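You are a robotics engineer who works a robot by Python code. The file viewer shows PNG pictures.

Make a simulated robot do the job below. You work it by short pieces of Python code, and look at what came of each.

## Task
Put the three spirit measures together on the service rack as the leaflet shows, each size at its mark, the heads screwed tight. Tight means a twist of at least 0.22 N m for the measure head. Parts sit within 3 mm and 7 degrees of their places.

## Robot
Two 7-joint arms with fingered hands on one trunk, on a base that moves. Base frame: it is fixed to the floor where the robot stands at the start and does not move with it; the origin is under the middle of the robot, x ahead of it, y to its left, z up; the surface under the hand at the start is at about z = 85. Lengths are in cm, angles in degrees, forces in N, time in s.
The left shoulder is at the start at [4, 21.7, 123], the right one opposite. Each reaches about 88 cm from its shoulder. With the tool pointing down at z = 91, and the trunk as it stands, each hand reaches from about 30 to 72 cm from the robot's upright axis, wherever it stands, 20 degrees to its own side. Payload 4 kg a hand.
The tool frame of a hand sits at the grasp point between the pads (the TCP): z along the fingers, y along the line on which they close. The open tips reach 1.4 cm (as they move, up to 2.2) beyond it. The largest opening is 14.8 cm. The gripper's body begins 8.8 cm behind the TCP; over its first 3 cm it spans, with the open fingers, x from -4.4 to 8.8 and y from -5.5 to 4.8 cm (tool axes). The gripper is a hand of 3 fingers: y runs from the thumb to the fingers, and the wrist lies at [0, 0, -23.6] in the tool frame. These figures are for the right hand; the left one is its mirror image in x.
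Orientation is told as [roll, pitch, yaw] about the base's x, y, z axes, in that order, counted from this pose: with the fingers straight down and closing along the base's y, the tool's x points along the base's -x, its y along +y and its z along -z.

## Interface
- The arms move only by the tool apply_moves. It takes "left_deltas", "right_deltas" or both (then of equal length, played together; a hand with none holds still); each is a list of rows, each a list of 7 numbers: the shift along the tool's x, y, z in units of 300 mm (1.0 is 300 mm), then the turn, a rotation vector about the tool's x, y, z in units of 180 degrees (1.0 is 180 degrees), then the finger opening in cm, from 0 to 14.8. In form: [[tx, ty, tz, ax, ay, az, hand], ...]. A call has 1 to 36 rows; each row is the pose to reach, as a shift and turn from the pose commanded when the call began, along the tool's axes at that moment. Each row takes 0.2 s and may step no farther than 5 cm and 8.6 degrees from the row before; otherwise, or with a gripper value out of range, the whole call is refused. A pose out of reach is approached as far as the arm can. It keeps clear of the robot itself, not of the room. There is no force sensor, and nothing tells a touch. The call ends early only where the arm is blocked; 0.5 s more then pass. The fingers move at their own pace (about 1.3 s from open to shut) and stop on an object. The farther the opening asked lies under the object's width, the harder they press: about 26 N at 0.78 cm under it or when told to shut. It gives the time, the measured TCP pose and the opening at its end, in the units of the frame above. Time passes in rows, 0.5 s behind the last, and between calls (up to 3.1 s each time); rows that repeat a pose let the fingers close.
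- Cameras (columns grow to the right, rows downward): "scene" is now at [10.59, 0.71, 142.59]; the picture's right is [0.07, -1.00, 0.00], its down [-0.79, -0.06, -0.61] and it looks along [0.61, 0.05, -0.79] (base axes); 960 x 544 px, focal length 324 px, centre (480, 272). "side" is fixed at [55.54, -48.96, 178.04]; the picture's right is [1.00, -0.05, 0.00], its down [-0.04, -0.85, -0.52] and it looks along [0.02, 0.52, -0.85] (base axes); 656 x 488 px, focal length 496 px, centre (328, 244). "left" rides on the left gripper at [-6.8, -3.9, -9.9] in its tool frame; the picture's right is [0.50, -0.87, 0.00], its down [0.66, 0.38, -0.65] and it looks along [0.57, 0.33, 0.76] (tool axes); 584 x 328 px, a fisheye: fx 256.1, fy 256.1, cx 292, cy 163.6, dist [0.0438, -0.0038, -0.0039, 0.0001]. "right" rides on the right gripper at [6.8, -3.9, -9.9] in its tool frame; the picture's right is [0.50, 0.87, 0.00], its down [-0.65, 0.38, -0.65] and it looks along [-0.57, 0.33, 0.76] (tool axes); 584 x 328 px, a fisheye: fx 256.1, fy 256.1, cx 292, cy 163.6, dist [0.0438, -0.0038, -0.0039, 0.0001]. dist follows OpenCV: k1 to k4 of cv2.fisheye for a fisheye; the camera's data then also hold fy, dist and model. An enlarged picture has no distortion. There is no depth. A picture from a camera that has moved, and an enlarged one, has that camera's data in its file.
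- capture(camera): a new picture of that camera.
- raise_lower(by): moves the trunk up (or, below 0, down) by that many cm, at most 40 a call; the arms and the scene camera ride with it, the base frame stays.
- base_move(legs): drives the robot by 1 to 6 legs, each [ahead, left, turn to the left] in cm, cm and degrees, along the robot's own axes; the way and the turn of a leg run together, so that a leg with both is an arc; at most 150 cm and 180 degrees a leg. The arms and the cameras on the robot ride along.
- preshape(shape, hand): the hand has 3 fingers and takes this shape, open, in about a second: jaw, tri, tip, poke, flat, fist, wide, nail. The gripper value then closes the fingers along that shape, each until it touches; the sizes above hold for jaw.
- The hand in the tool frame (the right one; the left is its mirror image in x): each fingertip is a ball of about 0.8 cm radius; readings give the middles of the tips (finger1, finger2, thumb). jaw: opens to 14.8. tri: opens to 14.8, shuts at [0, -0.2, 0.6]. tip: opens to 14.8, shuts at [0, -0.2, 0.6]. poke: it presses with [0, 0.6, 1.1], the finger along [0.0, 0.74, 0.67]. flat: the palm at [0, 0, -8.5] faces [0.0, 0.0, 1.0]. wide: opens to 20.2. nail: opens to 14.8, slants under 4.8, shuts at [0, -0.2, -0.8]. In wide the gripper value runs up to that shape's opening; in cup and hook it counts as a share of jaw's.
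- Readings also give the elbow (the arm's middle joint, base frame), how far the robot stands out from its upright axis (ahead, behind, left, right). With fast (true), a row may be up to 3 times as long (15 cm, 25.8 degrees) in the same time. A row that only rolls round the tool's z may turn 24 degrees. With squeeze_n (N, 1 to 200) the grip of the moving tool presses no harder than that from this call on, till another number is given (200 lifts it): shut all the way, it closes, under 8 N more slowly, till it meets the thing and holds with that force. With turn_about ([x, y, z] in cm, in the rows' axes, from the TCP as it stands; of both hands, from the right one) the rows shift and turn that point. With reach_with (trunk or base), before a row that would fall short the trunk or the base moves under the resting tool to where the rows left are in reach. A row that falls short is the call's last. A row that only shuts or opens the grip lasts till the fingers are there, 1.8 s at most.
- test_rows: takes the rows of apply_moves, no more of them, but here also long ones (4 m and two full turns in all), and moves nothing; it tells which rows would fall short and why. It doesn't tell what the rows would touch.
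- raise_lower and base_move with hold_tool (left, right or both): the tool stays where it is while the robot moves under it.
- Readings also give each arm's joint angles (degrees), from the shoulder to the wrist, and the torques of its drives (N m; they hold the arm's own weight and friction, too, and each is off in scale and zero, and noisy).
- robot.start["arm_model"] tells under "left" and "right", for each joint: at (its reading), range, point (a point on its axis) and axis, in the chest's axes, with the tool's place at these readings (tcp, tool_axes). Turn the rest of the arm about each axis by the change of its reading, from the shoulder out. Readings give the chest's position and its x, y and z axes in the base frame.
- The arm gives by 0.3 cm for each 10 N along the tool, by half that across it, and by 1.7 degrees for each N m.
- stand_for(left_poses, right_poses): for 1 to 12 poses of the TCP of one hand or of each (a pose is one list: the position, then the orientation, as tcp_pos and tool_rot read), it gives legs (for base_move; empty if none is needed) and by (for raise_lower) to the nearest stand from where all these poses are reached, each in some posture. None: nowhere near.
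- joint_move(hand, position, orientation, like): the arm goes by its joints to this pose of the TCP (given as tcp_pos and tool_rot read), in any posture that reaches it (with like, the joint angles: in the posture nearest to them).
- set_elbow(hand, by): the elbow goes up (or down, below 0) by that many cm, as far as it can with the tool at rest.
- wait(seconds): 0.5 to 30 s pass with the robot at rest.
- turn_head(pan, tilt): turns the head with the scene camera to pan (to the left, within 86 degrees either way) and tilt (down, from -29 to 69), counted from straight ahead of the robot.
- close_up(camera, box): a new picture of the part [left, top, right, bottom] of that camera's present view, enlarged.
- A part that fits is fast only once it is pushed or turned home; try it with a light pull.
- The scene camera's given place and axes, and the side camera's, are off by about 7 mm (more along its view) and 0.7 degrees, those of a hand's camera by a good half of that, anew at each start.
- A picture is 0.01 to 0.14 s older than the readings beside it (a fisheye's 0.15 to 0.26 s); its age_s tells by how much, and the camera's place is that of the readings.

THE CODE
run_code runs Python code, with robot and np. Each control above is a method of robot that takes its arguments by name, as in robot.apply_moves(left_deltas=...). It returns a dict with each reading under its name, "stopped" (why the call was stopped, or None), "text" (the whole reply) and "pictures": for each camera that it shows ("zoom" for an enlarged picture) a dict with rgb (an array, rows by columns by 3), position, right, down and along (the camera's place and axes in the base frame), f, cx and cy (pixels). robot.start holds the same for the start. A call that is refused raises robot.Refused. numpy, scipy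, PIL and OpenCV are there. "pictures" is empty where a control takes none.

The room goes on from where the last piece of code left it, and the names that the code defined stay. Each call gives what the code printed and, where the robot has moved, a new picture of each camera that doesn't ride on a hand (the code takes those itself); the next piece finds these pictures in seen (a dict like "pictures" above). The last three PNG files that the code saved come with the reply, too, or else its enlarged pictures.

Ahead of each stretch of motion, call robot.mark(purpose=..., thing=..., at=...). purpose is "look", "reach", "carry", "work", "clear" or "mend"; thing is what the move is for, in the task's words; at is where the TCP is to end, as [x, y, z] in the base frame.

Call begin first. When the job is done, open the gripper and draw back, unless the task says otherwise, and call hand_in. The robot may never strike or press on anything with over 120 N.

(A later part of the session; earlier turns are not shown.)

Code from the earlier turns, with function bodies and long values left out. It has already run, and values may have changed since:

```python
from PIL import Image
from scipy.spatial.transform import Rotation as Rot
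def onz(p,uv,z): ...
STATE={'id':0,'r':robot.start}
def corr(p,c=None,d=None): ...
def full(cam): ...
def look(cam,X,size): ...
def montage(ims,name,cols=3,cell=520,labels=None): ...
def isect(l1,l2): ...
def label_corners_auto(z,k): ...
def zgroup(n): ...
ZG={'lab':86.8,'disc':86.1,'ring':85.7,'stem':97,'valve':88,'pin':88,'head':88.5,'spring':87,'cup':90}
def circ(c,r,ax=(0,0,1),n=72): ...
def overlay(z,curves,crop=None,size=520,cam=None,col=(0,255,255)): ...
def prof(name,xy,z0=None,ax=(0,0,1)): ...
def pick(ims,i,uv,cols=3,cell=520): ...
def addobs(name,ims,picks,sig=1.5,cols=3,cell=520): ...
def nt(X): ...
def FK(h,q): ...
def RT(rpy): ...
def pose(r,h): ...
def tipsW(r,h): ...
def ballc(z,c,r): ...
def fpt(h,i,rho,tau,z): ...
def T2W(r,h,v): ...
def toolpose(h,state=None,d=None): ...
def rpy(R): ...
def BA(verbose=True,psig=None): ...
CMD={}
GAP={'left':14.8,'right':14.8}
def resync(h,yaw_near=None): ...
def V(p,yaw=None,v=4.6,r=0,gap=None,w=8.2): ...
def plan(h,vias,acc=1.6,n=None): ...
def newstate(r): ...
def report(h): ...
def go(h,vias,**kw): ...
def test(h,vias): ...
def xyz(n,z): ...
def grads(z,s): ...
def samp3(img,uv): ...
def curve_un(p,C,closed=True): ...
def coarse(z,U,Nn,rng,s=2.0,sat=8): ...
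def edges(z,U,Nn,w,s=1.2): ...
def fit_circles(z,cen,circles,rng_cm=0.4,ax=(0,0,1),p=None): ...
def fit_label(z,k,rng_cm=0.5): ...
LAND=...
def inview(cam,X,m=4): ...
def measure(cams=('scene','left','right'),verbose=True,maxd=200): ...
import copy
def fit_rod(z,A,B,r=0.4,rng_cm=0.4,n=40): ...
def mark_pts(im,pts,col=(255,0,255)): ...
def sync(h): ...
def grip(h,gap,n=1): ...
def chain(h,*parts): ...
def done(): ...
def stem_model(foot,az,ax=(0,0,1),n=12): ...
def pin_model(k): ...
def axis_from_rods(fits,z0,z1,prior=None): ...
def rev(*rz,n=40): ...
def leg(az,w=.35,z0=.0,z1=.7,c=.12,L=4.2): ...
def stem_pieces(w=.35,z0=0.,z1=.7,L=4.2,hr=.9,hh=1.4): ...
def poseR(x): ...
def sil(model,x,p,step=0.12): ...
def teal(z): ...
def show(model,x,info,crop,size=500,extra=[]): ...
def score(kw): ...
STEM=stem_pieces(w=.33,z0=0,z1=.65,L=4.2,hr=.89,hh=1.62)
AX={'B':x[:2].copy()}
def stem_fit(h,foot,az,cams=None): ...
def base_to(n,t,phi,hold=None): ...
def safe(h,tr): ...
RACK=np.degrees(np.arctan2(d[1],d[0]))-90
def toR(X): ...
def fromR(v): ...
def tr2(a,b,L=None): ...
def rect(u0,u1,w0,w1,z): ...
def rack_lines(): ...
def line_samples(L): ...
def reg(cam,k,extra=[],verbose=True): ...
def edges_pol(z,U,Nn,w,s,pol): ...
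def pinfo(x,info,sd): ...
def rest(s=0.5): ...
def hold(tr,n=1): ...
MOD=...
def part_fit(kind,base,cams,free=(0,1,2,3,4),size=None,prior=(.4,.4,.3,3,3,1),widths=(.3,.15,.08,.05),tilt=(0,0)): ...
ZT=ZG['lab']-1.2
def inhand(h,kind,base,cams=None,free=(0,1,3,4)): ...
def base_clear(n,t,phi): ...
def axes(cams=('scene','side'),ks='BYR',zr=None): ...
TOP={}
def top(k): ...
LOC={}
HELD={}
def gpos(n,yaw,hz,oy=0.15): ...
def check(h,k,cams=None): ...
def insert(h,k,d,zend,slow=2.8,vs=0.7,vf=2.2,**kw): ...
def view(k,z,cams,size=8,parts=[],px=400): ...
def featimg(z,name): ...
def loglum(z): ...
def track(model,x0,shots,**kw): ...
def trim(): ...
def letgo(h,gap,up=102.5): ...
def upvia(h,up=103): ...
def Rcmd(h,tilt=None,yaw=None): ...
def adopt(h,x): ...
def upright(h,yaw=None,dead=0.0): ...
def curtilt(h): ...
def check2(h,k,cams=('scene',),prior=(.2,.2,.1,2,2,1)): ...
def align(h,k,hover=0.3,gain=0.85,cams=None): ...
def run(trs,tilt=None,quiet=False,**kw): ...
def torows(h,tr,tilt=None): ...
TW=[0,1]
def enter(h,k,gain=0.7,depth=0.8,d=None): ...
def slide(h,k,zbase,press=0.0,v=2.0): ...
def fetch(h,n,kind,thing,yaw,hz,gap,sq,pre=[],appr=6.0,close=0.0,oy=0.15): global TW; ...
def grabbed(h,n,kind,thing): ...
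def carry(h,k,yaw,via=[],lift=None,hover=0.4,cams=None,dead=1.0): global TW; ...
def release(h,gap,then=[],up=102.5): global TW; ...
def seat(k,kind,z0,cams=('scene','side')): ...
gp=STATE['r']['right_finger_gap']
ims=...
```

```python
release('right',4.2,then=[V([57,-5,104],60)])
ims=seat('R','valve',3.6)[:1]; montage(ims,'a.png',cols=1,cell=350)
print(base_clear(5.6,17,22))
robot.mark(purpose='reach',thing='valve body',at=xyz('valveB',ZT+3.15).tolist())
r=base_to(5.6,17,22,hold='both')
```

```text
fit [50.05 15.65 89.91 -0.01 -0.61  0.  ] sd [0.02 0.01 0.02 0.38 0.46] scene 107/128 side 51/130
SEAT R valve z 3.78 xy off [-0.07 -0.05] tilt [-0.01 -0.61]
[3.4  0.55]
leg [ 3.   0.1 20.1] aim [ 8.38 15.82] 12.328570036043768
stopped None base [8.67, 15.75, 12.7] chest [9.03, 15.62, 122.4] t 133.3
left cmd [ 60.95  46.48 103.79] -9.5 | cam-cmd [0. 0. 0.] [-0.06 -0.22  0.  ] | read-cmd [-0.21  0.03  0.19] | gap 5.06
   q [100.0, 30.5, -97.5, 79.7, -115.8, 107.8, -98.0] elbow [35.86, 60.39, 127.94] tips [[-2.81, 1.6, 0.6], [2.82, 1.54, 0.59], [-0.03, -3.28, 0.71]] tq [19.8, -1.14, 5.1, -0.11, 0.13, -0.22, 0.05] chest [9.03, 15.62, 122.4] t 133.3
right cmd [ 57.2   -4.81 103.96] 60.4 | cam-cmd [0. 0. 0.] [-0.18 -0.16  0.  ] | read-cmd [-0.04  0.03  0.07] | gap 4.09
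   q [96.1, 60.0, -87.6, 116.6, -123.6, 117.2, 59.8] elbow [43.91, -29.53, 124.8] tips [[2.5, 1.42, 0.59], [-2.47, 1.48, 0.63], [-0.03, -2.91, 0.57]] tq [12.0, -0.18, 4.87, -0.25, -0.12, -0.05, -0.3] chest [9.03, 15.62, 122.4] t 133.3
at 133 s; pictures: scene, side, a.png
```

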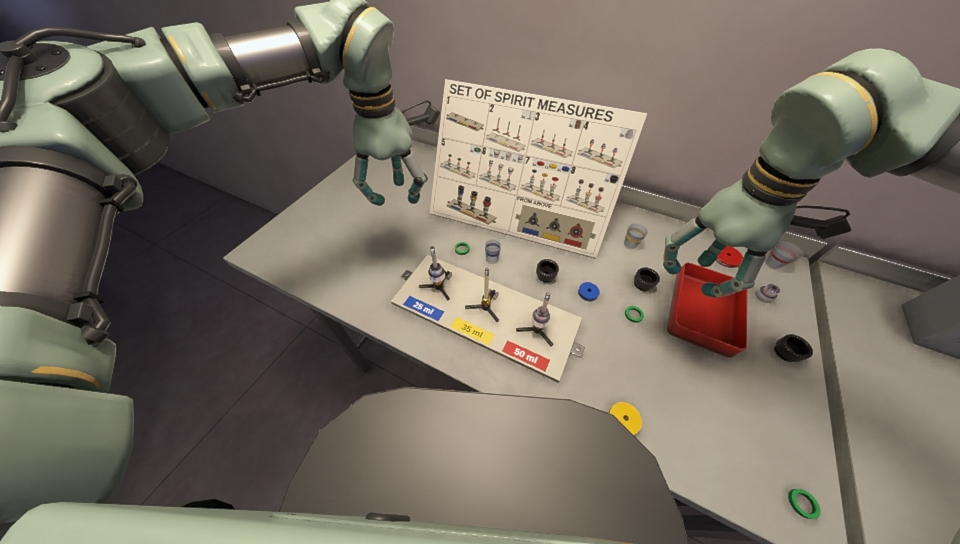

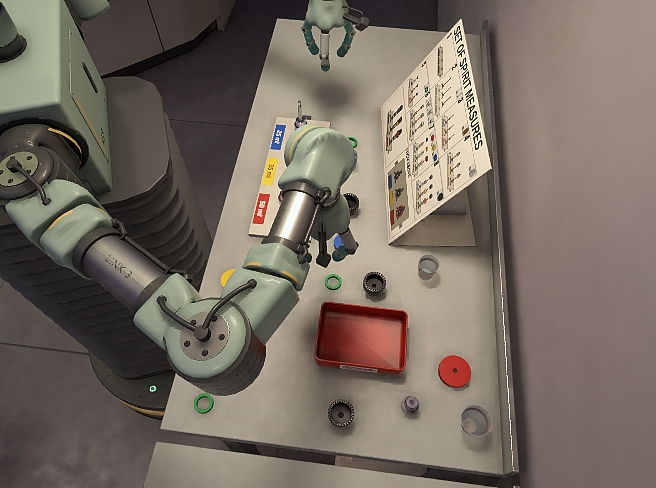

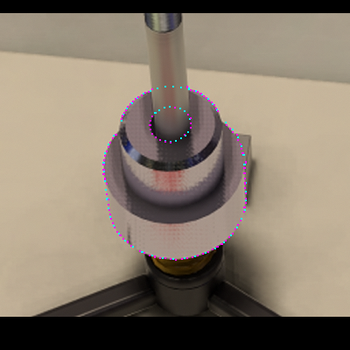

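```python
def enter(h,k,depth=0.8,relax=0.6):
    H=HELD[h]; adopt(h,H['x']); err=toolpose(h)[0]-CMD[h]['p']; p0=sync(h); off=top(k)-H['x'][:3]
    d=np.r_[off[:2]+relax*np.clip(err[:2],-.25,.25),0]; print('err',err,'corr',d)
    tg=p0+d+[0,0,off[2]-depth]
    robot.mark(purpose='carry',thing=H['thing'],at=tg.tolist())
    run({h:hold(plan(h,[V(p0+d+[0,0,min(-.05,off[2]*.6)],v=0.4,r=0.05),V(tg,v=0.4)]),2)},quiet=True)
    ims=check(h,k); p,R=toolpose(h); x=H['x']; slip=R.T@(x[:3]-p)-H['o']; print('slip',slip,'depth',top(k)[2]-x[2],'hand short by',p[2]-tg[2])
    H['ok']=abs(slip[2])<0.2 and top(k)[2]-x[2]>depth-0.3 and np.hypot(*(top(k)-x[:3])[:2])<0.3
    return ims
ims=fetch('right','valveB','valve','valve body',20,3.15,4.2,10,appr=6)
gp=STATE['r']['right_finger_gap']
if 1.6<gp<2.4: ims+=carry('right','Y',105,via=[V([58,9,105],80,r=8)])
montage(ims,'a.png',cols=3,cell=380); trim()
```

```text
right cmd [ 72.14 -28.47  88.12] 20.0 | cam-cmd [-0.14  0.29  0.07] [-0.12 -0.03  0.1 ] | read-cmd [-0.13  0.31  0.09] | gap 1.79
   q [75.6, 58.8, -85.6, 54.8, -120.1, 94.4, 49.9] elbow [43.9, -29.06, 117.68] tips [[1.43, 0.78, 0.68], [-1.55, 0.78, 0.59], [0.01, -1.69, 0.52]] tq [14.29, 4.4, 3.43, -0.11, -0.07, 0.06, -0.36] chest [9.17, 15.45, 122.4] t 138.4
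fit [ 72.18 -28.17  85.    -2.03  -1.57   0.  ] sd [0.02 0.02 0.54 0.54] right 66/139
in hand [-0.16 -0.04  3.19] tilt [-2.03 -1.57]
right cmd [ 52.2   26.39 102.13] 105.0 | cam-cmd [ 0.11 -0.08 -0.02] [ 1.9   0.85 -0.09] | read-cmd [ 0.08  0.1  -0.1 ] | gap 1.79
   q [94.7, 11.8, -89.7, 97.8, -120.2, 111.8, 47.4] elbow [53.46, -1.27, 125.44] tips [[1.39, 0.85, 0.56], [-1.48, 0.91, 0.64], [0.01, -1.69, 0.52]] tq [17.08, 1.0, 5.58, -1.02, 0.01, -0.07, -0.36] chest [9.14, 15.72, 122.23] t 143.7
reg right [-0.05  0.01  0.05] [-0.01  0.04  0.15] ['52/56', '29/56', '1/72', '55/72', '68/72']
fit [52.13 26.51 98.84 -0.6  -0.53  0.  ] sd [0.02 0.02 0.53 0.52] right 69/140
fit [52.14 26.49 98.89 -0.47 -0.35  0.  ] sd [0.02 0.02 0.02 0.48 0.45] scene 31/130 right 68/140
off [-0.06 -0.   -0.35] hand only [-0.04 -0.02 -0.3 ] predicted [-0.04 -0.02 -0.3 ] tilt [-0.47 -0.35]
at 144 s; pictures: scene, side, a.png
```

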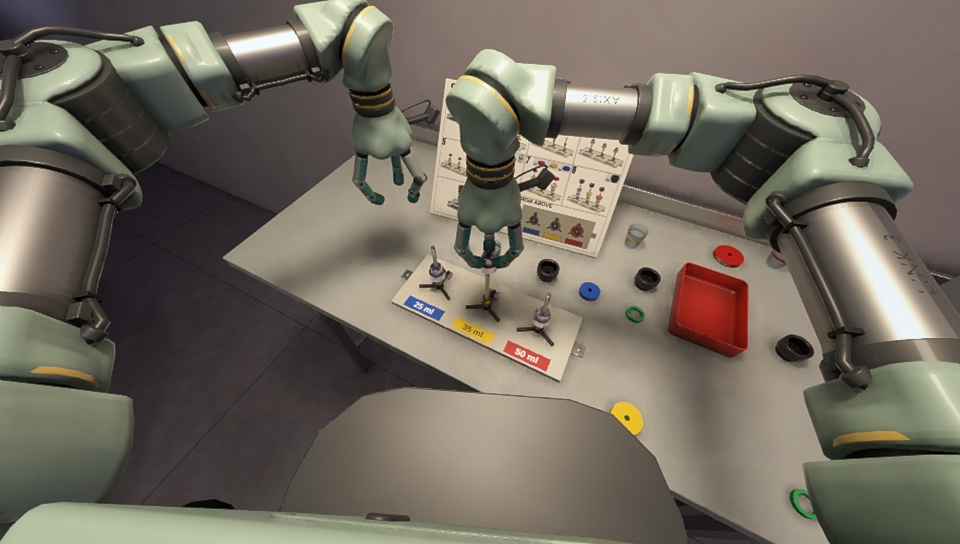

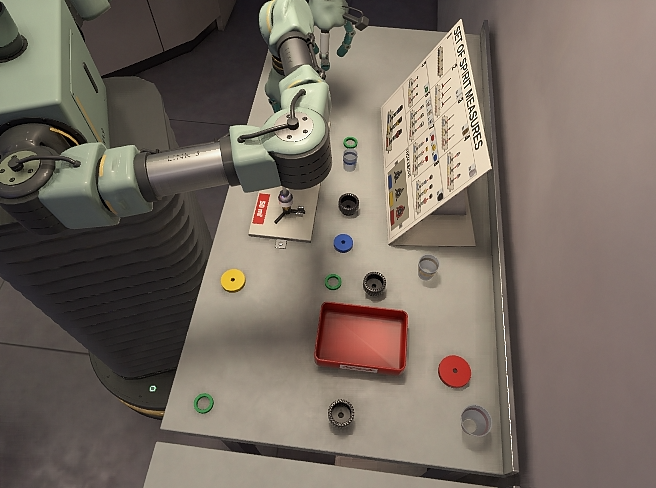

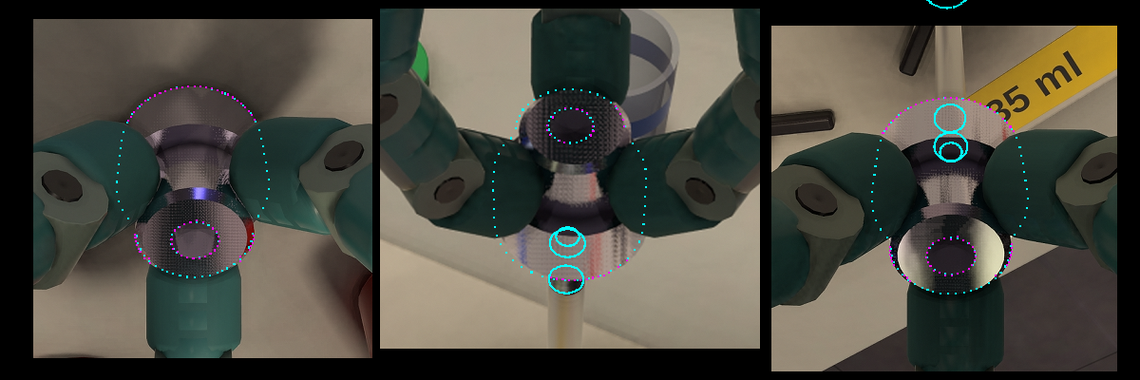

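```python
ims=enter('right','Y')
if HELD['right']['ok']: ims=slide('right','Y',3.65)
montage(ims,'a.png',cols=2,cell=330); trim()
```

```text
err [ 0.02  0.02 -0.1 ] corr [-0.05  0.01  0.  ]
reg right [-0.04  0.04  0.1 ] [0.04 0.06 0.09] ['50/56', '30/56', '1/72', '48/72', '67/72']
fit [52.17 26.46 97.66 -0.37 -0.13  0.  ] sd [0.02 0.02 0.51 0.5 ] right 69/139
fit [52.2  26.45 97.69 -0.3  -0.39  0.  ] sd [0.02 0.02 0.01 0.39 0.44] scene 57/129 right 70/140
off [-0.12  0.03  0.84] hand only [-0.09  0.03  0.88] predicted [-0.1   0.03  0.88] tilt [-0.3  -0.39]
slip [ 0.   -0.02 -0.04] depth 0.8416329015893211 hand short by -0.07585000633888228
right cmd [52.19 26.4  92.89] 105.0 | cam-cmd [-0.   -0.03  0.08] [ 1.84  0.94 -0.16] | read-cmd [0.   0.07 0.15] | gap 1.78
   q [84.1, 11.6, -93.2, 97.1, -128.3, 105.9, 50.1] elbow [53.22, -1.13, 118.87] tips [[1.22, 0.85, 0.61], [-1.52, 0.8, 0.58], [0.01, -1.69, 0.52]] tq [17.82, 0.65, 4.94, 0.92, -0.1, 0.1, -0.36] chest [9.16, 15.82, 122.73] t 147.0
reg right [ 0.02  0.04 -0.01] [0.02 0.02 0.04] ['6/56', '38/56', '68/72', '27/72', '59/72']
fit [52.09 26.45 89.81 -0.68  0.11  0.  ] sd [0.02 0.02 0.59 0.59] right 68/140
fit [52.09 26.42 89.83 -0.95 -0.19  0.  ] sd [0.02 0.02 0.02 0.45 0.47] scene 58/128 right 69/140
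off [-0.    0.06  8.71] hand only [-0.    0.04  8.73] predicted [0.01 0.06 8.73] tilt [-0.95 -0.19]
base over rack 3.6961873941224326 hand short by 0.06215683131017613
at 147 s; pictures: scene, side, a.png
```

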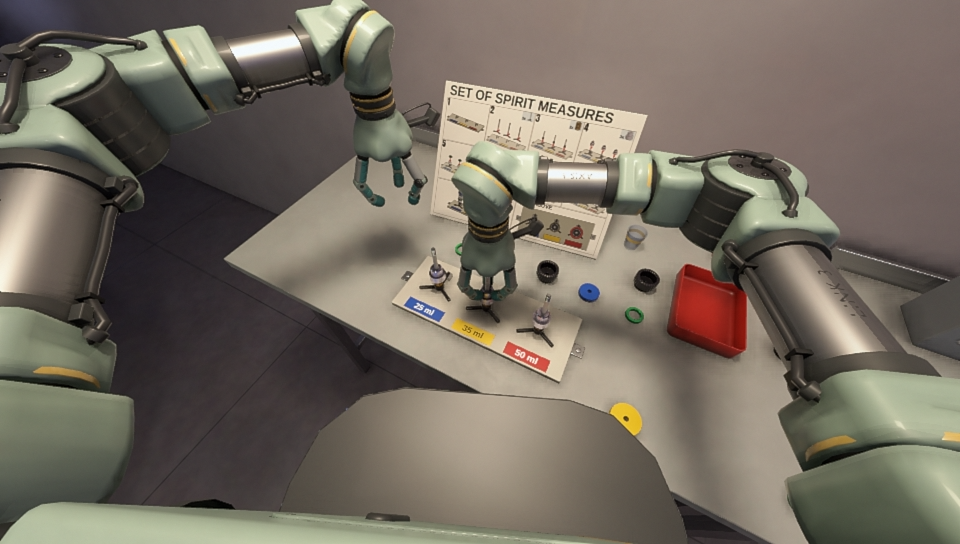

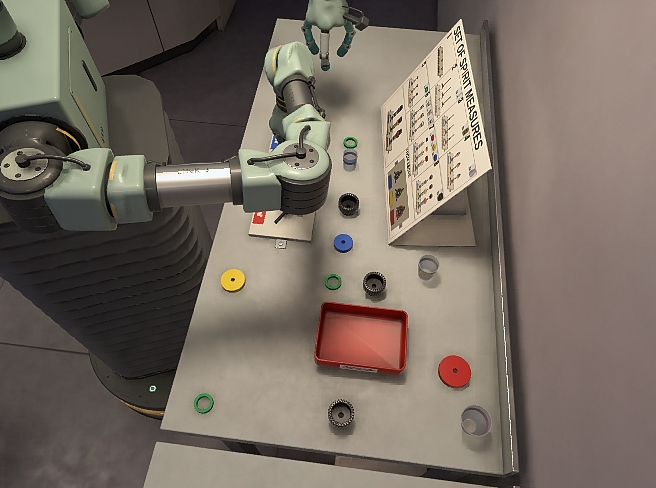

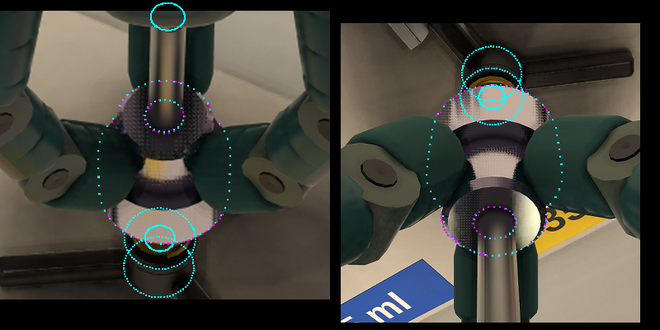

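```python
def reach(h,n,kind,thing,yaw,hz,gap,pre=[],appr=6.0,oy=0.1):
    global TW
    sync(h); g=gpos(n,yaw,hz,oy); hh=MOD[kind]['h']
    tr=hold(plan(h,pre+[V(np.r_[g[:2],ZT+hh+1.4+appr],yaw,r=appr*.7,gap=gap),V(g+[0,0,.7],v=2.5),V(g,v=.5)]),2); TW=[.25,.75] if pre else [0,.7]
    t=robot.test_rows(**{h+'_deltas':torows(h,tr[:36],[0,0])})['text']
    if 'short' in t: print(t); raise RuntimeError('short')
    robot.mark(purpose='reach',thing=thing,at=g.tolist())
    r=run({h:tr},tilt=[0,0]); TW=[0,1]; return r
letgo('right',5.0); sync('right')
r=reach('right','ringM','ring','seal ring',52,1.45,5.0,pre=[upvia('right'),V([58,12,102.5],80,r=6)])
p,R=toolpose('right'); X=np.r_[LOC['ringM'],ZT+.5]
tp=tipsW(r,'right'); print('tips z over table',tp[:,2]-ZT)
ims=[]
for c in ['scene','side','right']:
    z=look(c,X,12); ims.append(overlay(z,prof('ring',X)+[ballc(z,t,.8) for t in tp],crop=(X,11),size=520))
montage(ims,'a.png',cols=3,cell=520)
for k in 'BYR': seat(k,'valve',3.6,cams=('scene',))
```

```text
right cmd [59.64 -2.4  86.42] 52.0 | cam-cmd [ 0.06 -0.24  0.05] [-0.21 -0.    0.12] | read-cmd [ 0.16 -0.08  0.  ] | gap 5.11
   q [72.3, 53.4, -88.6, 106.5, -133.5, 96.6, 75.3] elbow [45.85, -26.53, 115.43] tips [[2.91, 1.68, 0.49], [-2.73, 1.65, 0.53], [-0.01, -3.3, 0.55]] tq [12.34, 3.6, 4.19, 1.55, -0.14, 0.02, -0.26] chest [9.19, 15.52, 122.79] t 152.8
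tips z over table [0.96 0.93 0.91]
fit [54.11 37.38 89.54  0.03  0.27  0.  ] sd [0.11 0.06 0.17 0.55 0.75] scene 98/129
SEAT B valve z 3.41 xy off [0.12 0.12] tilt [0.03 0.27]
fit [52.18 26.42 89.58 -0.26  0.66  0.  ] sd [0.11 0.03 0.19 0.47 0.79] scene 107/127
SEAT Y valve z 3.45 xy off [ 0.11 -0.05] tilt [-0.26  0.66]
fit [50.21 15.68 89.57  0.03  0.76  0.  ] sd [0.11 0.01 0.2  0.43 0.85] scene 106/128
SEAT R valve z 3.44 xy off [ 0.1  -0.02] tilt [0.03 0.76]
at 153 s; pictures: scene, side, a.png
```

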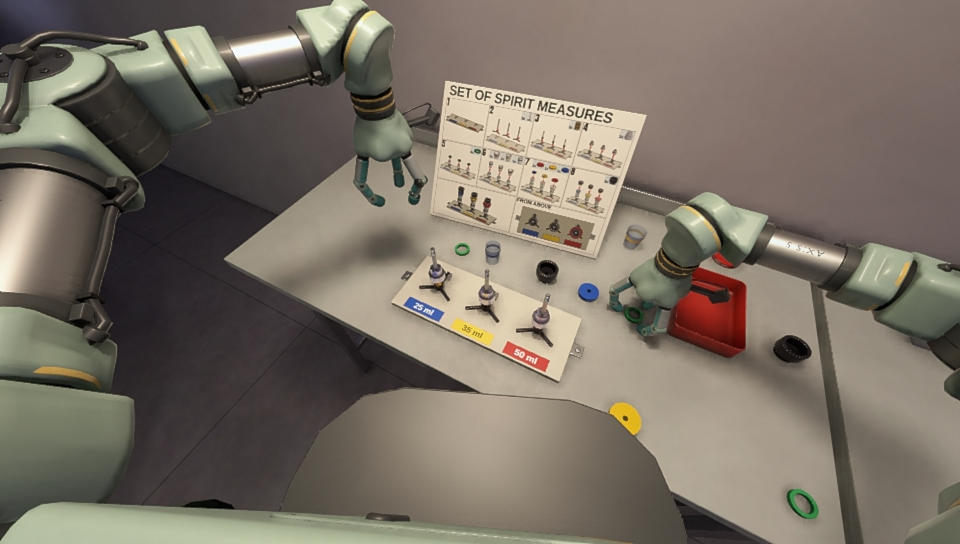

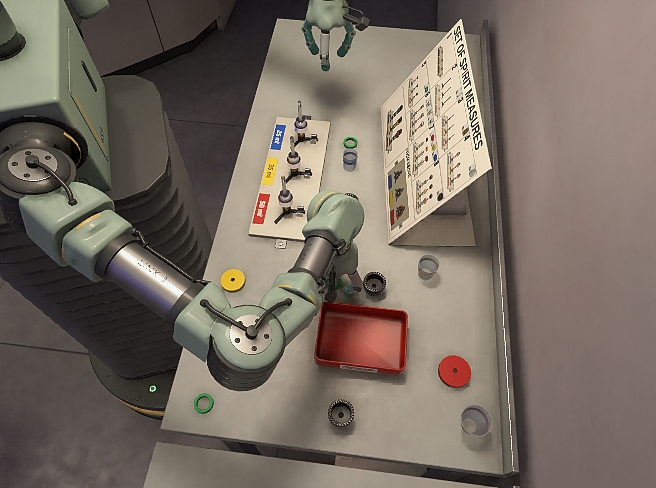

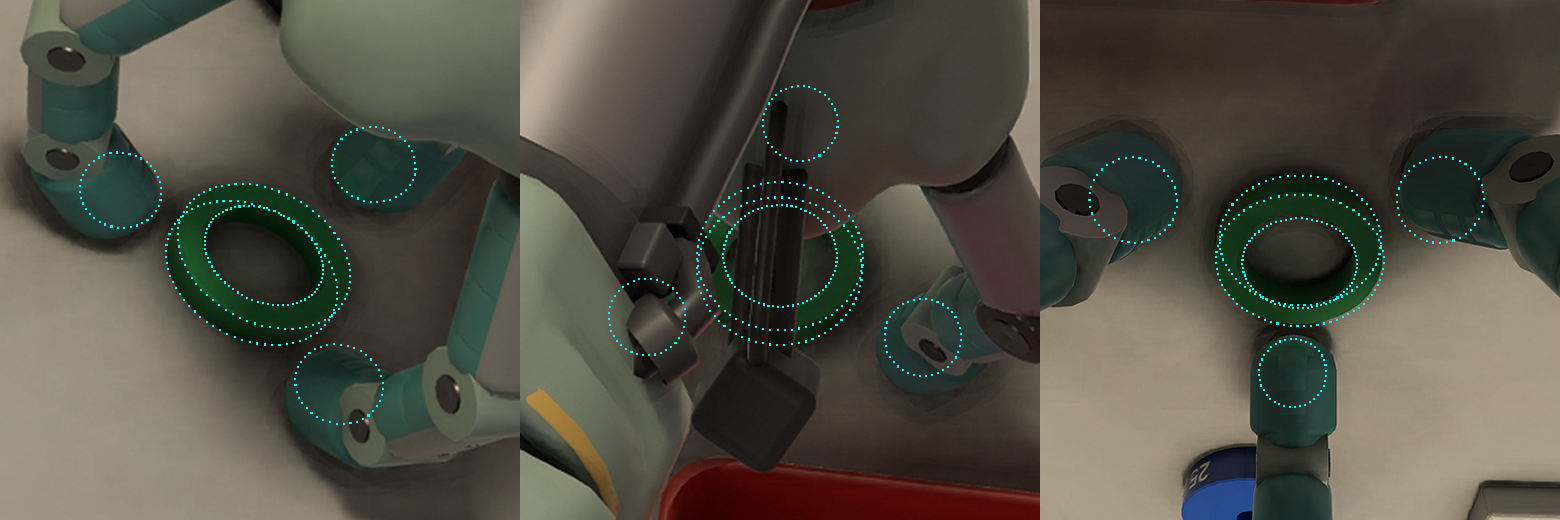

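```python
ENTRY={'ring':6.83,'cupB':6.83,'cupY':6.83,'cupR':6.83}
def top(k,kind=None):
    kind=kind or HELD[ACT[0]]['kind']; t=TOP[k].copy()
    if kind in ENTRY: f=np.r_[AX[k],ZG['lab']]; t=f+(t-f)*ENTRY[kind]/12.35
    return t
ACT=['right']
def carry(h,k,yaw,via=[],lift=None,hover=0.4,cams=None,dead=1.0):
    global TW
    ACT[0]=h; H=HELD[h]; p0=sync(h); t=upright(h,yaw,dead); oo=Rcmd(h,t,yaw)@H['o']; tgt=top(k)+[0,0,hover]-oo; over=TOP[k]+[0,0,2.8]-oo
    tr=hold(plan(h,[V(np.r_[p0[:2],lift or p0[2]+9],r=6,v=3.5)]+via+[V(over,yaw,r=2.0),V(tgt+[0,0,.5],v=1.6),V(tgt,v=.5)]),2); TW=[.2,.8]
    s=robot.test_rows(**{h+'_deltas':torows(h,tr[:36],t)})['text']
    if 'short' in s: print(s); raise RuntimeError('short')
    robot.mark(purpose='carry',thing=H['thing'],at=tgt.tolist())
    r=run({h:tr},tilt=t); TW=[0,1]
    return check(h,k,cams)
p0=sync('right'); g=np.r_[p0[:2]+0.5*(gpos('ringM',52,0,.1)[:2]-p0[:2]),ZT+1.38]
r=run({'right':chain('right',[V(g,v=.4)],0.0)},squeeze_n=8); LAND.pop('ringM',None)
ims=grabbed('right','ringM','ring','seal ring'); montage(ims+[full('right')],'a.png',cols=2,cell=450)
```

```text
right cmd [59.67 -2.52 86.35] 52.0 | cam-cmd [-0.08  0.19  0.29] [ 0.03 -0.04  0.19] | read-cmd [0.08 0.21 0.1 ] | gap 2.97
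   q [72.3, 53.3, -88.6, 106.6, -133.6, 96.7, 75.5] elbow [45.8, -26.45, 115.45] tips [[2.09, 1.2, 0.57], [-2.24, 1.28, 0.59], [-0.05, -2.05, 0.65]] tq [12.73, 3.03, 3.62, 1.64, -0.11, 0.06, -0.29] chest [9.14, 15.52, 122.79] t 154.0
fit [59.53 -2.02 85.    1.36 -0.23  0.  ] sd [0.02 0.01 0.96 1.61] right 81/158
in hand [-0.2   0.23  1.64] tilt [ 1.36 -0.23]
at 154 s; pictures: scene, side, a.png
```

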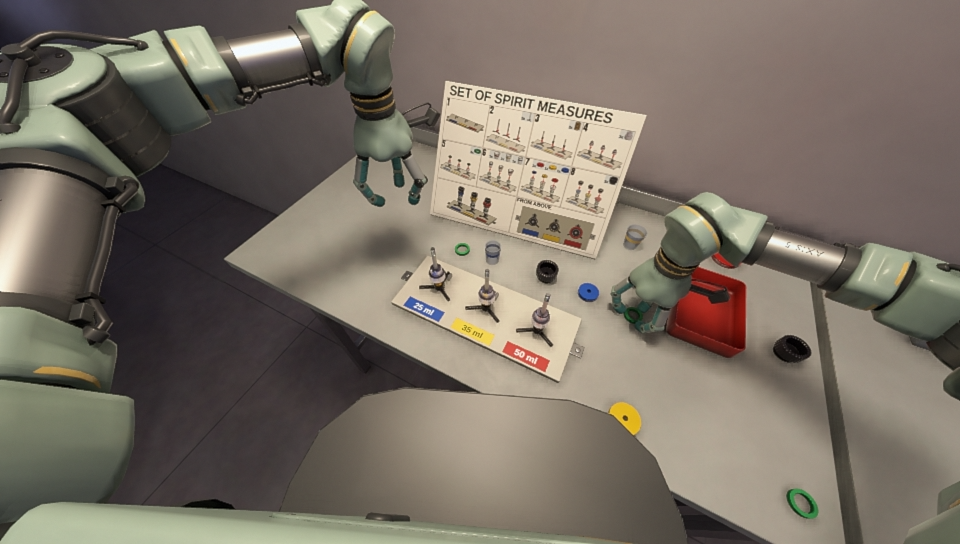

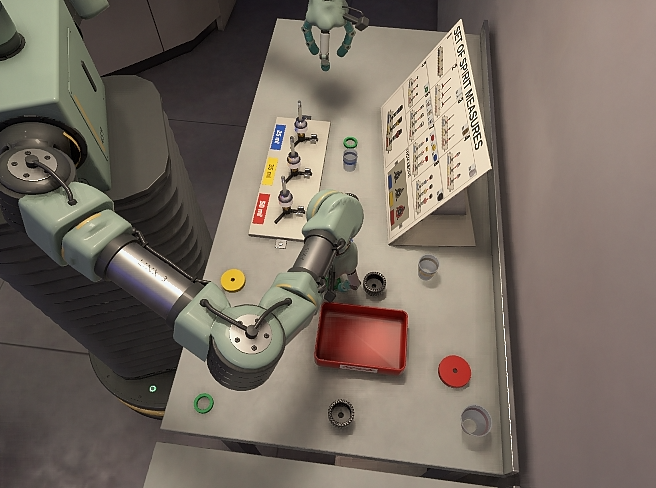

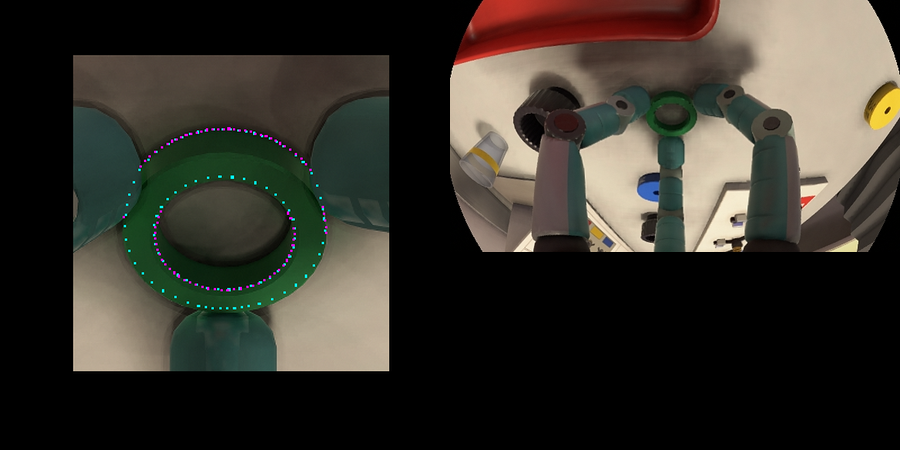

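```python
HELD['right']['o']=np.array([-0.1,0.2,1.5])
ims=carry('right','Y',105,via=[V([58,13,103.5],85,r=6)],lift=98,hover=0.45,dead=2.5)
montage(ims,'a.png',cols=2,cell=420); trim()
```

```text
right cmd [52.3  26.43 94.94] 105.0 | cam-cmd [ 0.    0.16 -0.29] [-0.46  0.09  0.1 ] | read-cmd [ 0.01  0.16 -0.26] | gap 0.01
   q [86.4, 12.3, -92.1, 99.9, -128.4, 106.3, 51.4] elbow [53.62, -1.47, 120.03] tips [[0.71, 0.32, 0.64], [-0.81, 0.16, 0.56], [-0.03, -0.53, 0.64]] tq [15.1, 0.29, 2.99, 0.62, 0.43, 0.52, -0.36] chest [8.97, 15.76, 122.3] t 158.6
reg right [ 0.03  0.04 -0.02] [ 0.04  0.07 -0.08] ['43/56', '34/56', '25/72', '22/72', '59/72']
fit [51.97 26.48 93.25  0.76  0.61  0.  ] sd [0.03 0.04 2.09 1.95] right 19/158
fit [51.97 26.44 93.24  0.17 -0.78  0.  ] sd [0.02 0.02 0.03 1.44 1.19] scene 21/153 right 18/158
off [ 0.11  0.04 -0.25] hand only [ 0.11 -0.   -0.26] predicted [ 0.01 -0.11 -0.26] tilt [ 0.17 -0.78]
at 159 s; pictures: scene, side, a.png
```

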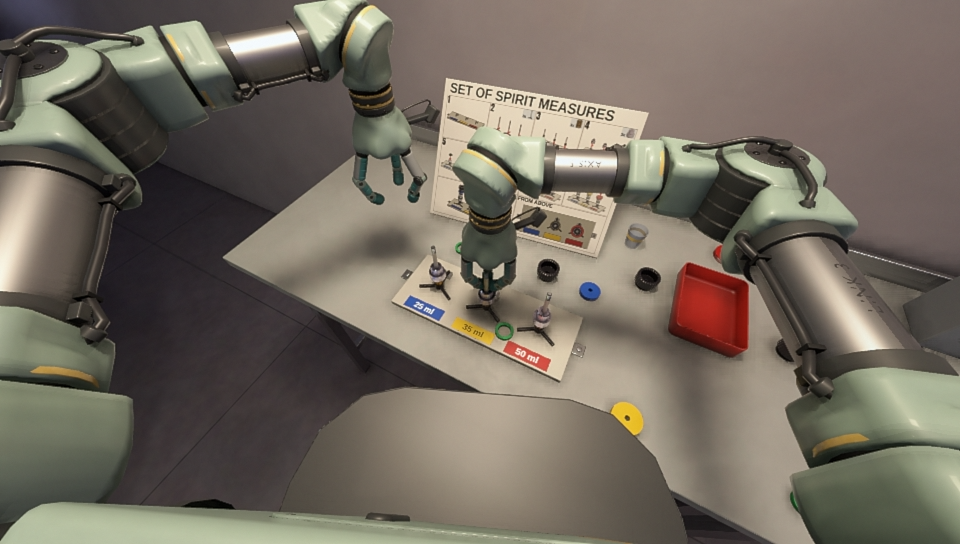

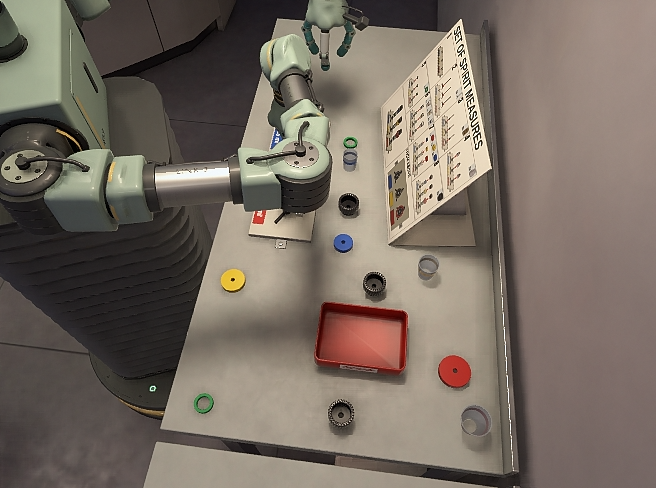

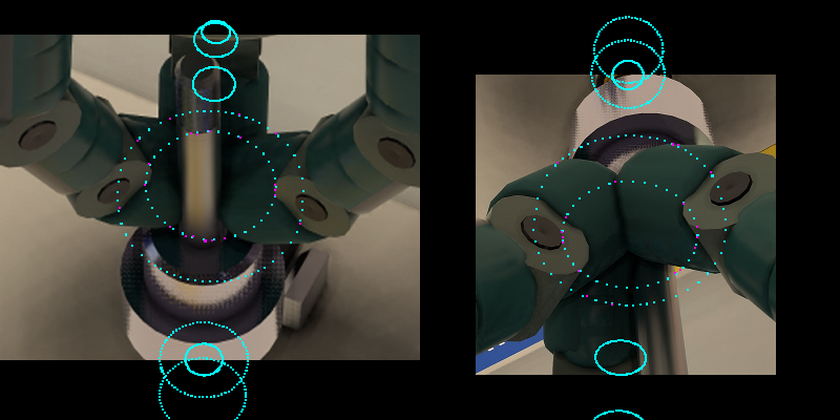

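```python
X=np.r_[AX['Y'],ZG['lab']+5]
ims=[overlay(look('scene',X,22),[],crop=(X,20),size=640),Image.fromarray(full('right')['rgb'])]
x,info=stem_fit('right',np.r_[AX['Y'],ZG['lab']],RACK,cams=['scene','right'])
ims+=show(STEM,x,info[:1],(x[:3]+[0,0,1],10),500)
montage(ims,'a.png',cols=3,cell=600)
print(STATE['r']['right_joint torques'])
```

```text
fit [52.   26.46 86.19 -0.6  -0.44 -9.97] sd [0.01 0.01 0.01 0.07 0.1  0.12] scene 142/251 right 100/261 scene 44/127 right 29/178
[15.1, 0.29, 2.99, 0.62, 0.43, 0.52, -0.36]
at 159 s; pictures: a.png
```

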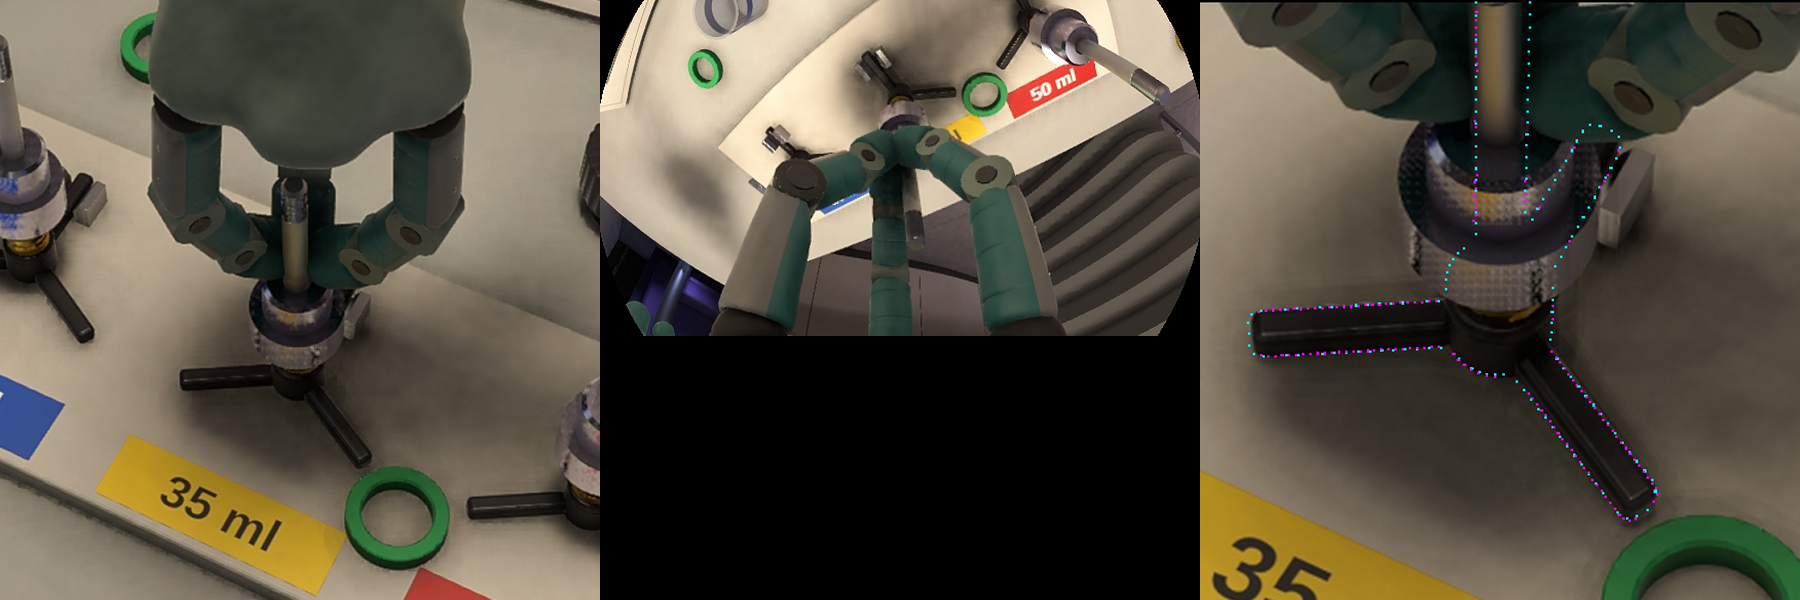

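```python
X=onz(corr(full('scene')),(504.5,330.5),ZG['lab']+.6); X[2]=ZG['lab']
x,info=part_fit('ring',X,['scene','right'],free=(0,1),widths=(.4,.2,.1,.05)); LOC['ringD']=x[:2].copy(); print(x[:3],toR(x[:3]))
for k in 'YR':
    d=AX[k]-LOC['ringD']; print(k,np.hypot(*d),np.degrees(np.arctan2(d[1],d[0])))
p0=sync('right')
robot.mark(purpose='mend',thing='seal ring',at=[*LOC['ringD'],103])
tr=chain('right',4.0,[V(np.r_[p0[:2],102.5],r=2.5,v=3.5),V(np.r_[LOC['ringD'],103.5])])
r=run({'right':safe('right',tr)})
def roll(h,dy,w=22):
    y0=CMD[h]['yaw']; n=int(np.ceil(abs(dy)/w))+2; s=np.r_[.4,.8,np.ones(n-4),.8,.4] if n>4 else np.ones(n); s=np.cumsum(s)/s.sum()
    if np.abs(np.diff(np.r_[0,s])*dy).max()>23.5: return roll(h,dy,w*.9)
    return np.array([[*CMD[h]['p'],y0+dy*f,GAP[h]] for f in s])
def torows(h,tr,tilt=None):
    c=CMD[h]; R0=Rcmd(h); rows=[]; t1=c['tilt'] if tilt is None else np.asarray(tilt,float)
    P=np.r_[[np.r_[c['p'],c['yaw']]],tr[:,:4]]; s=np.cumsum(np.linalg.norm(np.diff(P,axis=0)*[1,1,1,.35],axis=1))
    a,b=TW; s=np.clip((s/max(s[-1],1e-9)-a)/(b-a),0,1) if s[-1]>1e-6 else np.ones(len(tr))
    for q,f in zip(tr,s):
        R=Rcmd(h,c['tilt']+(t1-c['tilt'])*f,q[3]); rv=Rot.from_matrix(R0.T@R).as_rotvec()
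        want=-np.radians(q[3]-c['yaw'])
        if abs(want)>np.pi*.9 and np.linalg.norm(rv)>1e-6 and rv[2]*want<0: rv=rv*(1-2*np.pi/np.linalg.norm(rv))
        rows.append([*(R0.T@(q[:3]-c['p'])/30),*(rv/np.pi),q[4]])
    return [[float(x) for x in r] for r in rows]
for Y in (310,320,-40):
    tr=chain('right',[V(np.r_[LOC['ringD'],103.5],Y)],[V(np.r_[LOC['ringD'],88])])
    print(Y,len(tr),robot.test_rows(right_deltas=torows('right',tr[::2]))['text'][:300])
done()
```

```text
fit [47.61 21.72 86.13  0.    0.    0.  ] sd [0.01 0.01] scene 127/155 right 125/170
[47.61 21.72 86.13] [-3.52 -5.45 -0.02]
Y 6.514855857990292 46.78385969122726
R 6.525189752525985 -67.39748590246076
right cmd [ 47.61  21.72 103.5 ] 105.0 | cam-cmd [ 0.01 -0.22 -0.04] [-0.26  0.21  0.13] | read-cmd [-0.05 -0.05 -0.04] | gap 4.05
   q [94.7, 18.6, -86.0, 116.0, -121.7, 114.0, 57.6] elbow [53.64, -5.42, 125.48] tips [[2.5, 1.31, 0.67], [-2.38, 1.45, 0.61], [-0.03, -2.74, 0.56]] tq [16.33, -0.01, 4.98, -0.94, -0.06, 0.08, -0.34] chest [9.0, 15.72, 122.29] t 161.6
310 34 every row is in reach
right fingertips at the last pose, as now bent (base frame): [[47.1, 24.6, 87.8], [50.3, 20.8, 87.9], [45.5, 20.0, 87.8]]
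320 35 every row is in reach
right fingertips at the last pose, as now bent (base frame): [[46.7, 24.4, 87.2], [50.4, 21.3, 87.2], [45.9, 19.6, 87.2]]
-40 27 right hand would fall short: row 12, 13, 14 (row 12: joint 5, 7 at its end (1 is at the shoulder); short by 1.8 cm and 0.0 degrees; another posture of the arm reaches the last pose; with reach_with the robot looks for a place from which the rows are in reach)
right fingertips at the last pose, as no
at 162 s; pictures: scene, side, z.png
```

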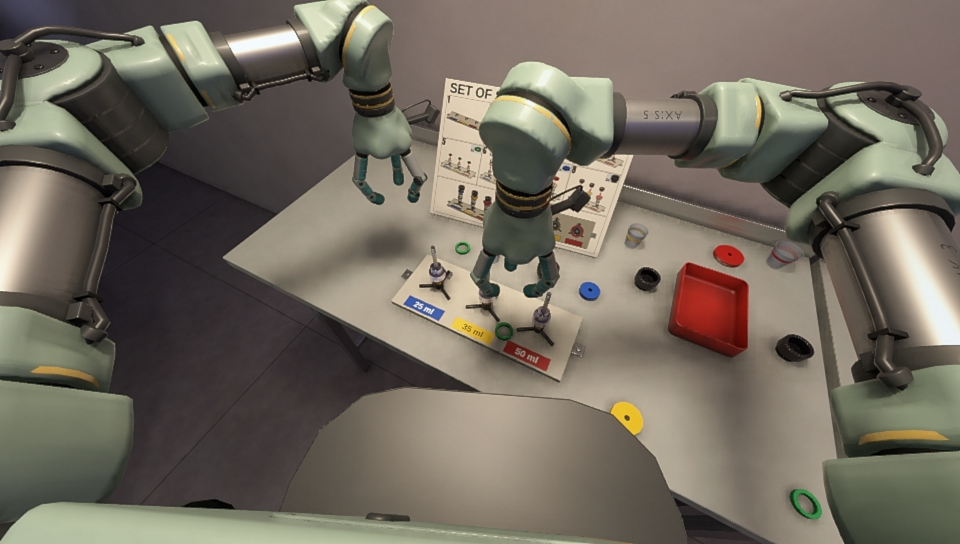

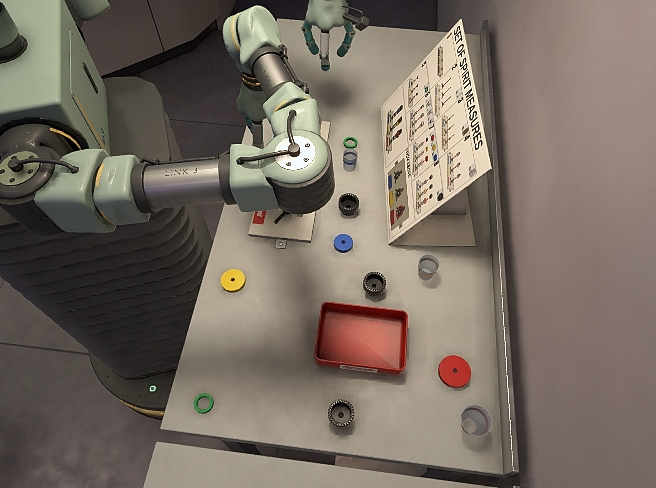

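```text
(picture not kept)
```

```python
def shape(h,s):
    r=robot.preshape(shape=s,hand=h); newstate(r); GAP[h]=14.8; print(r[h+'_shape'],r[h+'_finger_gap'],r[h+'_fingertips']); return r
robot.mark(purpose='mend',thing='seal ring',at=[*LOC['ringD'],ZG['lab']+1.4])
shape('right','nail'); sync('right'); GAP['right']=4.6
tr=roll('right',215); CMDk=copy.deepcopy(CMD['right']); CMD['right']['yaw']=320
tr=np.r_[tr,hold(plan('right',[V(np.r_[LOC['ringD'],100],r=1),V(np.r_[LOC['ringD'],ZG['lab']+3.2],v=2.5),V(np.r_[LOC['ringD'],ZG['lab']+2.6],v=.5)]),2)]; CMD['right']=CMDk
r=run({'right':safe('right',tr)})
reg('right','Y'); p,R=toolpose('right'); print('tool',p,'ring',LOC['ringD'])
X=np.r_[LOC['ringD'],ZG['lab']+1.5]; tp=p+np.array(r['right_fingertips'])@R.T
ims=[]
for c in ['scene','right']:
    z=look(c,X,12); ims.append(overlay(z,prof('ring',X,ZG['lab'])+[ballc(z,t,.8) for t in tp],crop=(X,11),size=560))
montage(ims+[full('right')],'a.png',cols=3,cell=560)
```

```text
nail 14.11 [[6.98, 3.99, 0.58], [-7.08, 4.04, 0.58], [0.08, -8.1, 0.69]]
right cmd [47.61 21.72 88.73] 320.0 | cam-cmd [-0.16  0.24 -0.11] [ 0.1  -0.08 -0.01] | read-cmd [-0.05  0.16 -0.22] | gap 4.74
   q [94.5, 13.7, -115.8, 112.9, -118.2, 77.6, -139.5] elbow [53.73, -2.59, 124.04] tips [[2.71, 1.53, -0.81], [-2.76, 1.45, -0.78], [0.05, -3.14, -0.8]] tq [15.57, 0.88, 4.46, -0.34, -0.09, -0.08, -0.22] chest [9.06, 15.75, 122.54] t 167.3
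reg right [-0.08  0.   -0.02] [-0.05  0.04  0.09] ['13/56', '33/56', '30/56', '72/72', '58/72', '56/72']
tool [47.53 21.89 88.58] ring [47.61 21.72]
at 167 s; pictures: scene, side, a.png
```

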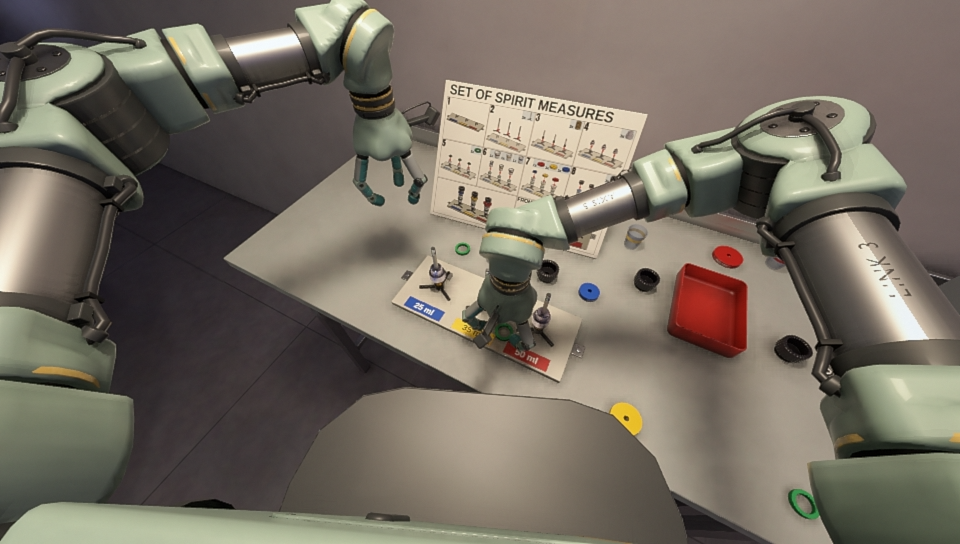

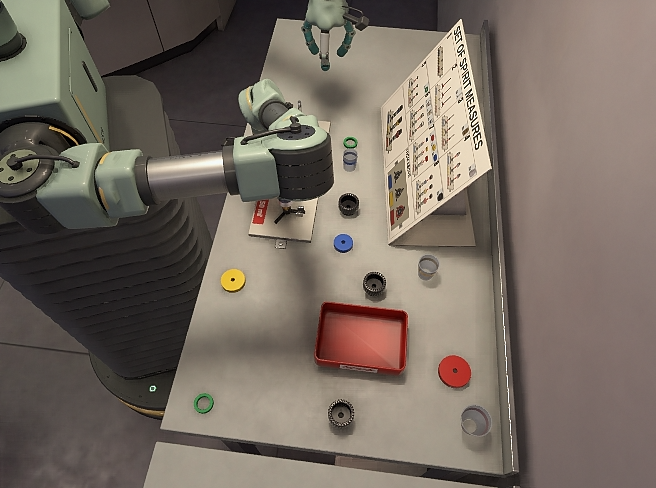

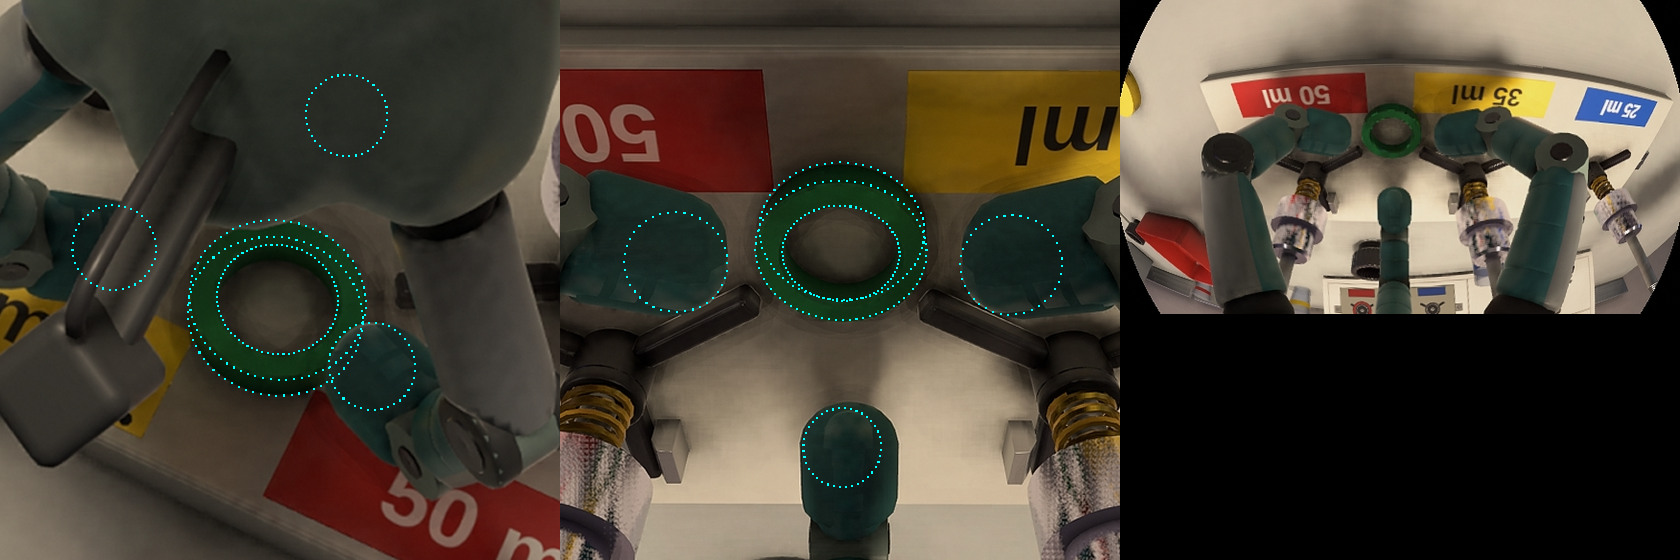

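```python
p0=sync('right'); g=np.r_[p0[:2]+0.5*(LOC['ringD']-p0[:2]),ZG['lab']+0.3]
r=run({'right':hold(plan('right',[V(g+[0,0,.6],v=1),V(g,v=.35)]),2)})
reg('right','Y'); p,R=toolpose('right'); print('tool over rack',p[2]-ZG['lab'],p[:2]-LOC['ringD'])
X=np.r_[LOC['ringD'],ZG['lab']+.5]
ims=[overlay(look(c,X,10),[],crop=(X,9),size=500) for c in ['scene','right']]
r=run({'right':chain('right',0.0)},squeeze_n=5)
ims+=[overlay(look(c,X,10),[],crop=(X,9),size=500) for c in ['scene','right']]
montage([i.point(lambda v:int(255*(v/255)**0.65)) for i in ims],'a.png',cols=4,cell=450)
```

```text
right cmd [47.57 21.81 86.43] 320.0 | cam-cmd [-0.02  0.09  0.01] [ 0.04 -0.18  0.03] | read-cmd [0.19 0.11 0.03] | gap 4.74
   q [91.8, 13.6, -116.5, 111.6, -120.7, 77.1, -139.4] elbow [53.77, -2.65, 122.49] tips [[2.71, 1.53, -0.81], [-2.76, 1.45, -0.78], [0.05, -3.14, -0.8]] tq [15.81, 0.75, 4.1, 0.48, -0.09, 0.0, -0.28] chest [9.12, 15.63, 122.35] t 168.6
reg right [-0.1 -0.   0.1] [-0.08  0.06  0.04] ['39/56', '29/56', '36/56', '72/72', '46/72', '45/72']
tool over rack 0.33633785031769037 [0.01 0.08]
right cmd [47.57 21.81 86.43] 320.0 | cam-cmd [-0.02  0.1   0.06] [ 0.05 -0.18  0.02] | read-cmd [0.2  0.12 0.08] | gap 3.05
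   q [91.9, 13.6, -116.5, 111.6, -120.6, 77.1, -139.4] elbow [53.77, -2.65, 122.49] tips [[1.94, 1.08, -0.83], [-1.88, 1.09, -0.83], [-0.03, -2.38, -0.97]] tq [15.78, 0.94, 3.81, 0.48, -0.08, 0.08, -0.26] chest [9.12, 15.64, 122.35] t 169.8
at 170 s; pictures: scene, side, a.png
```

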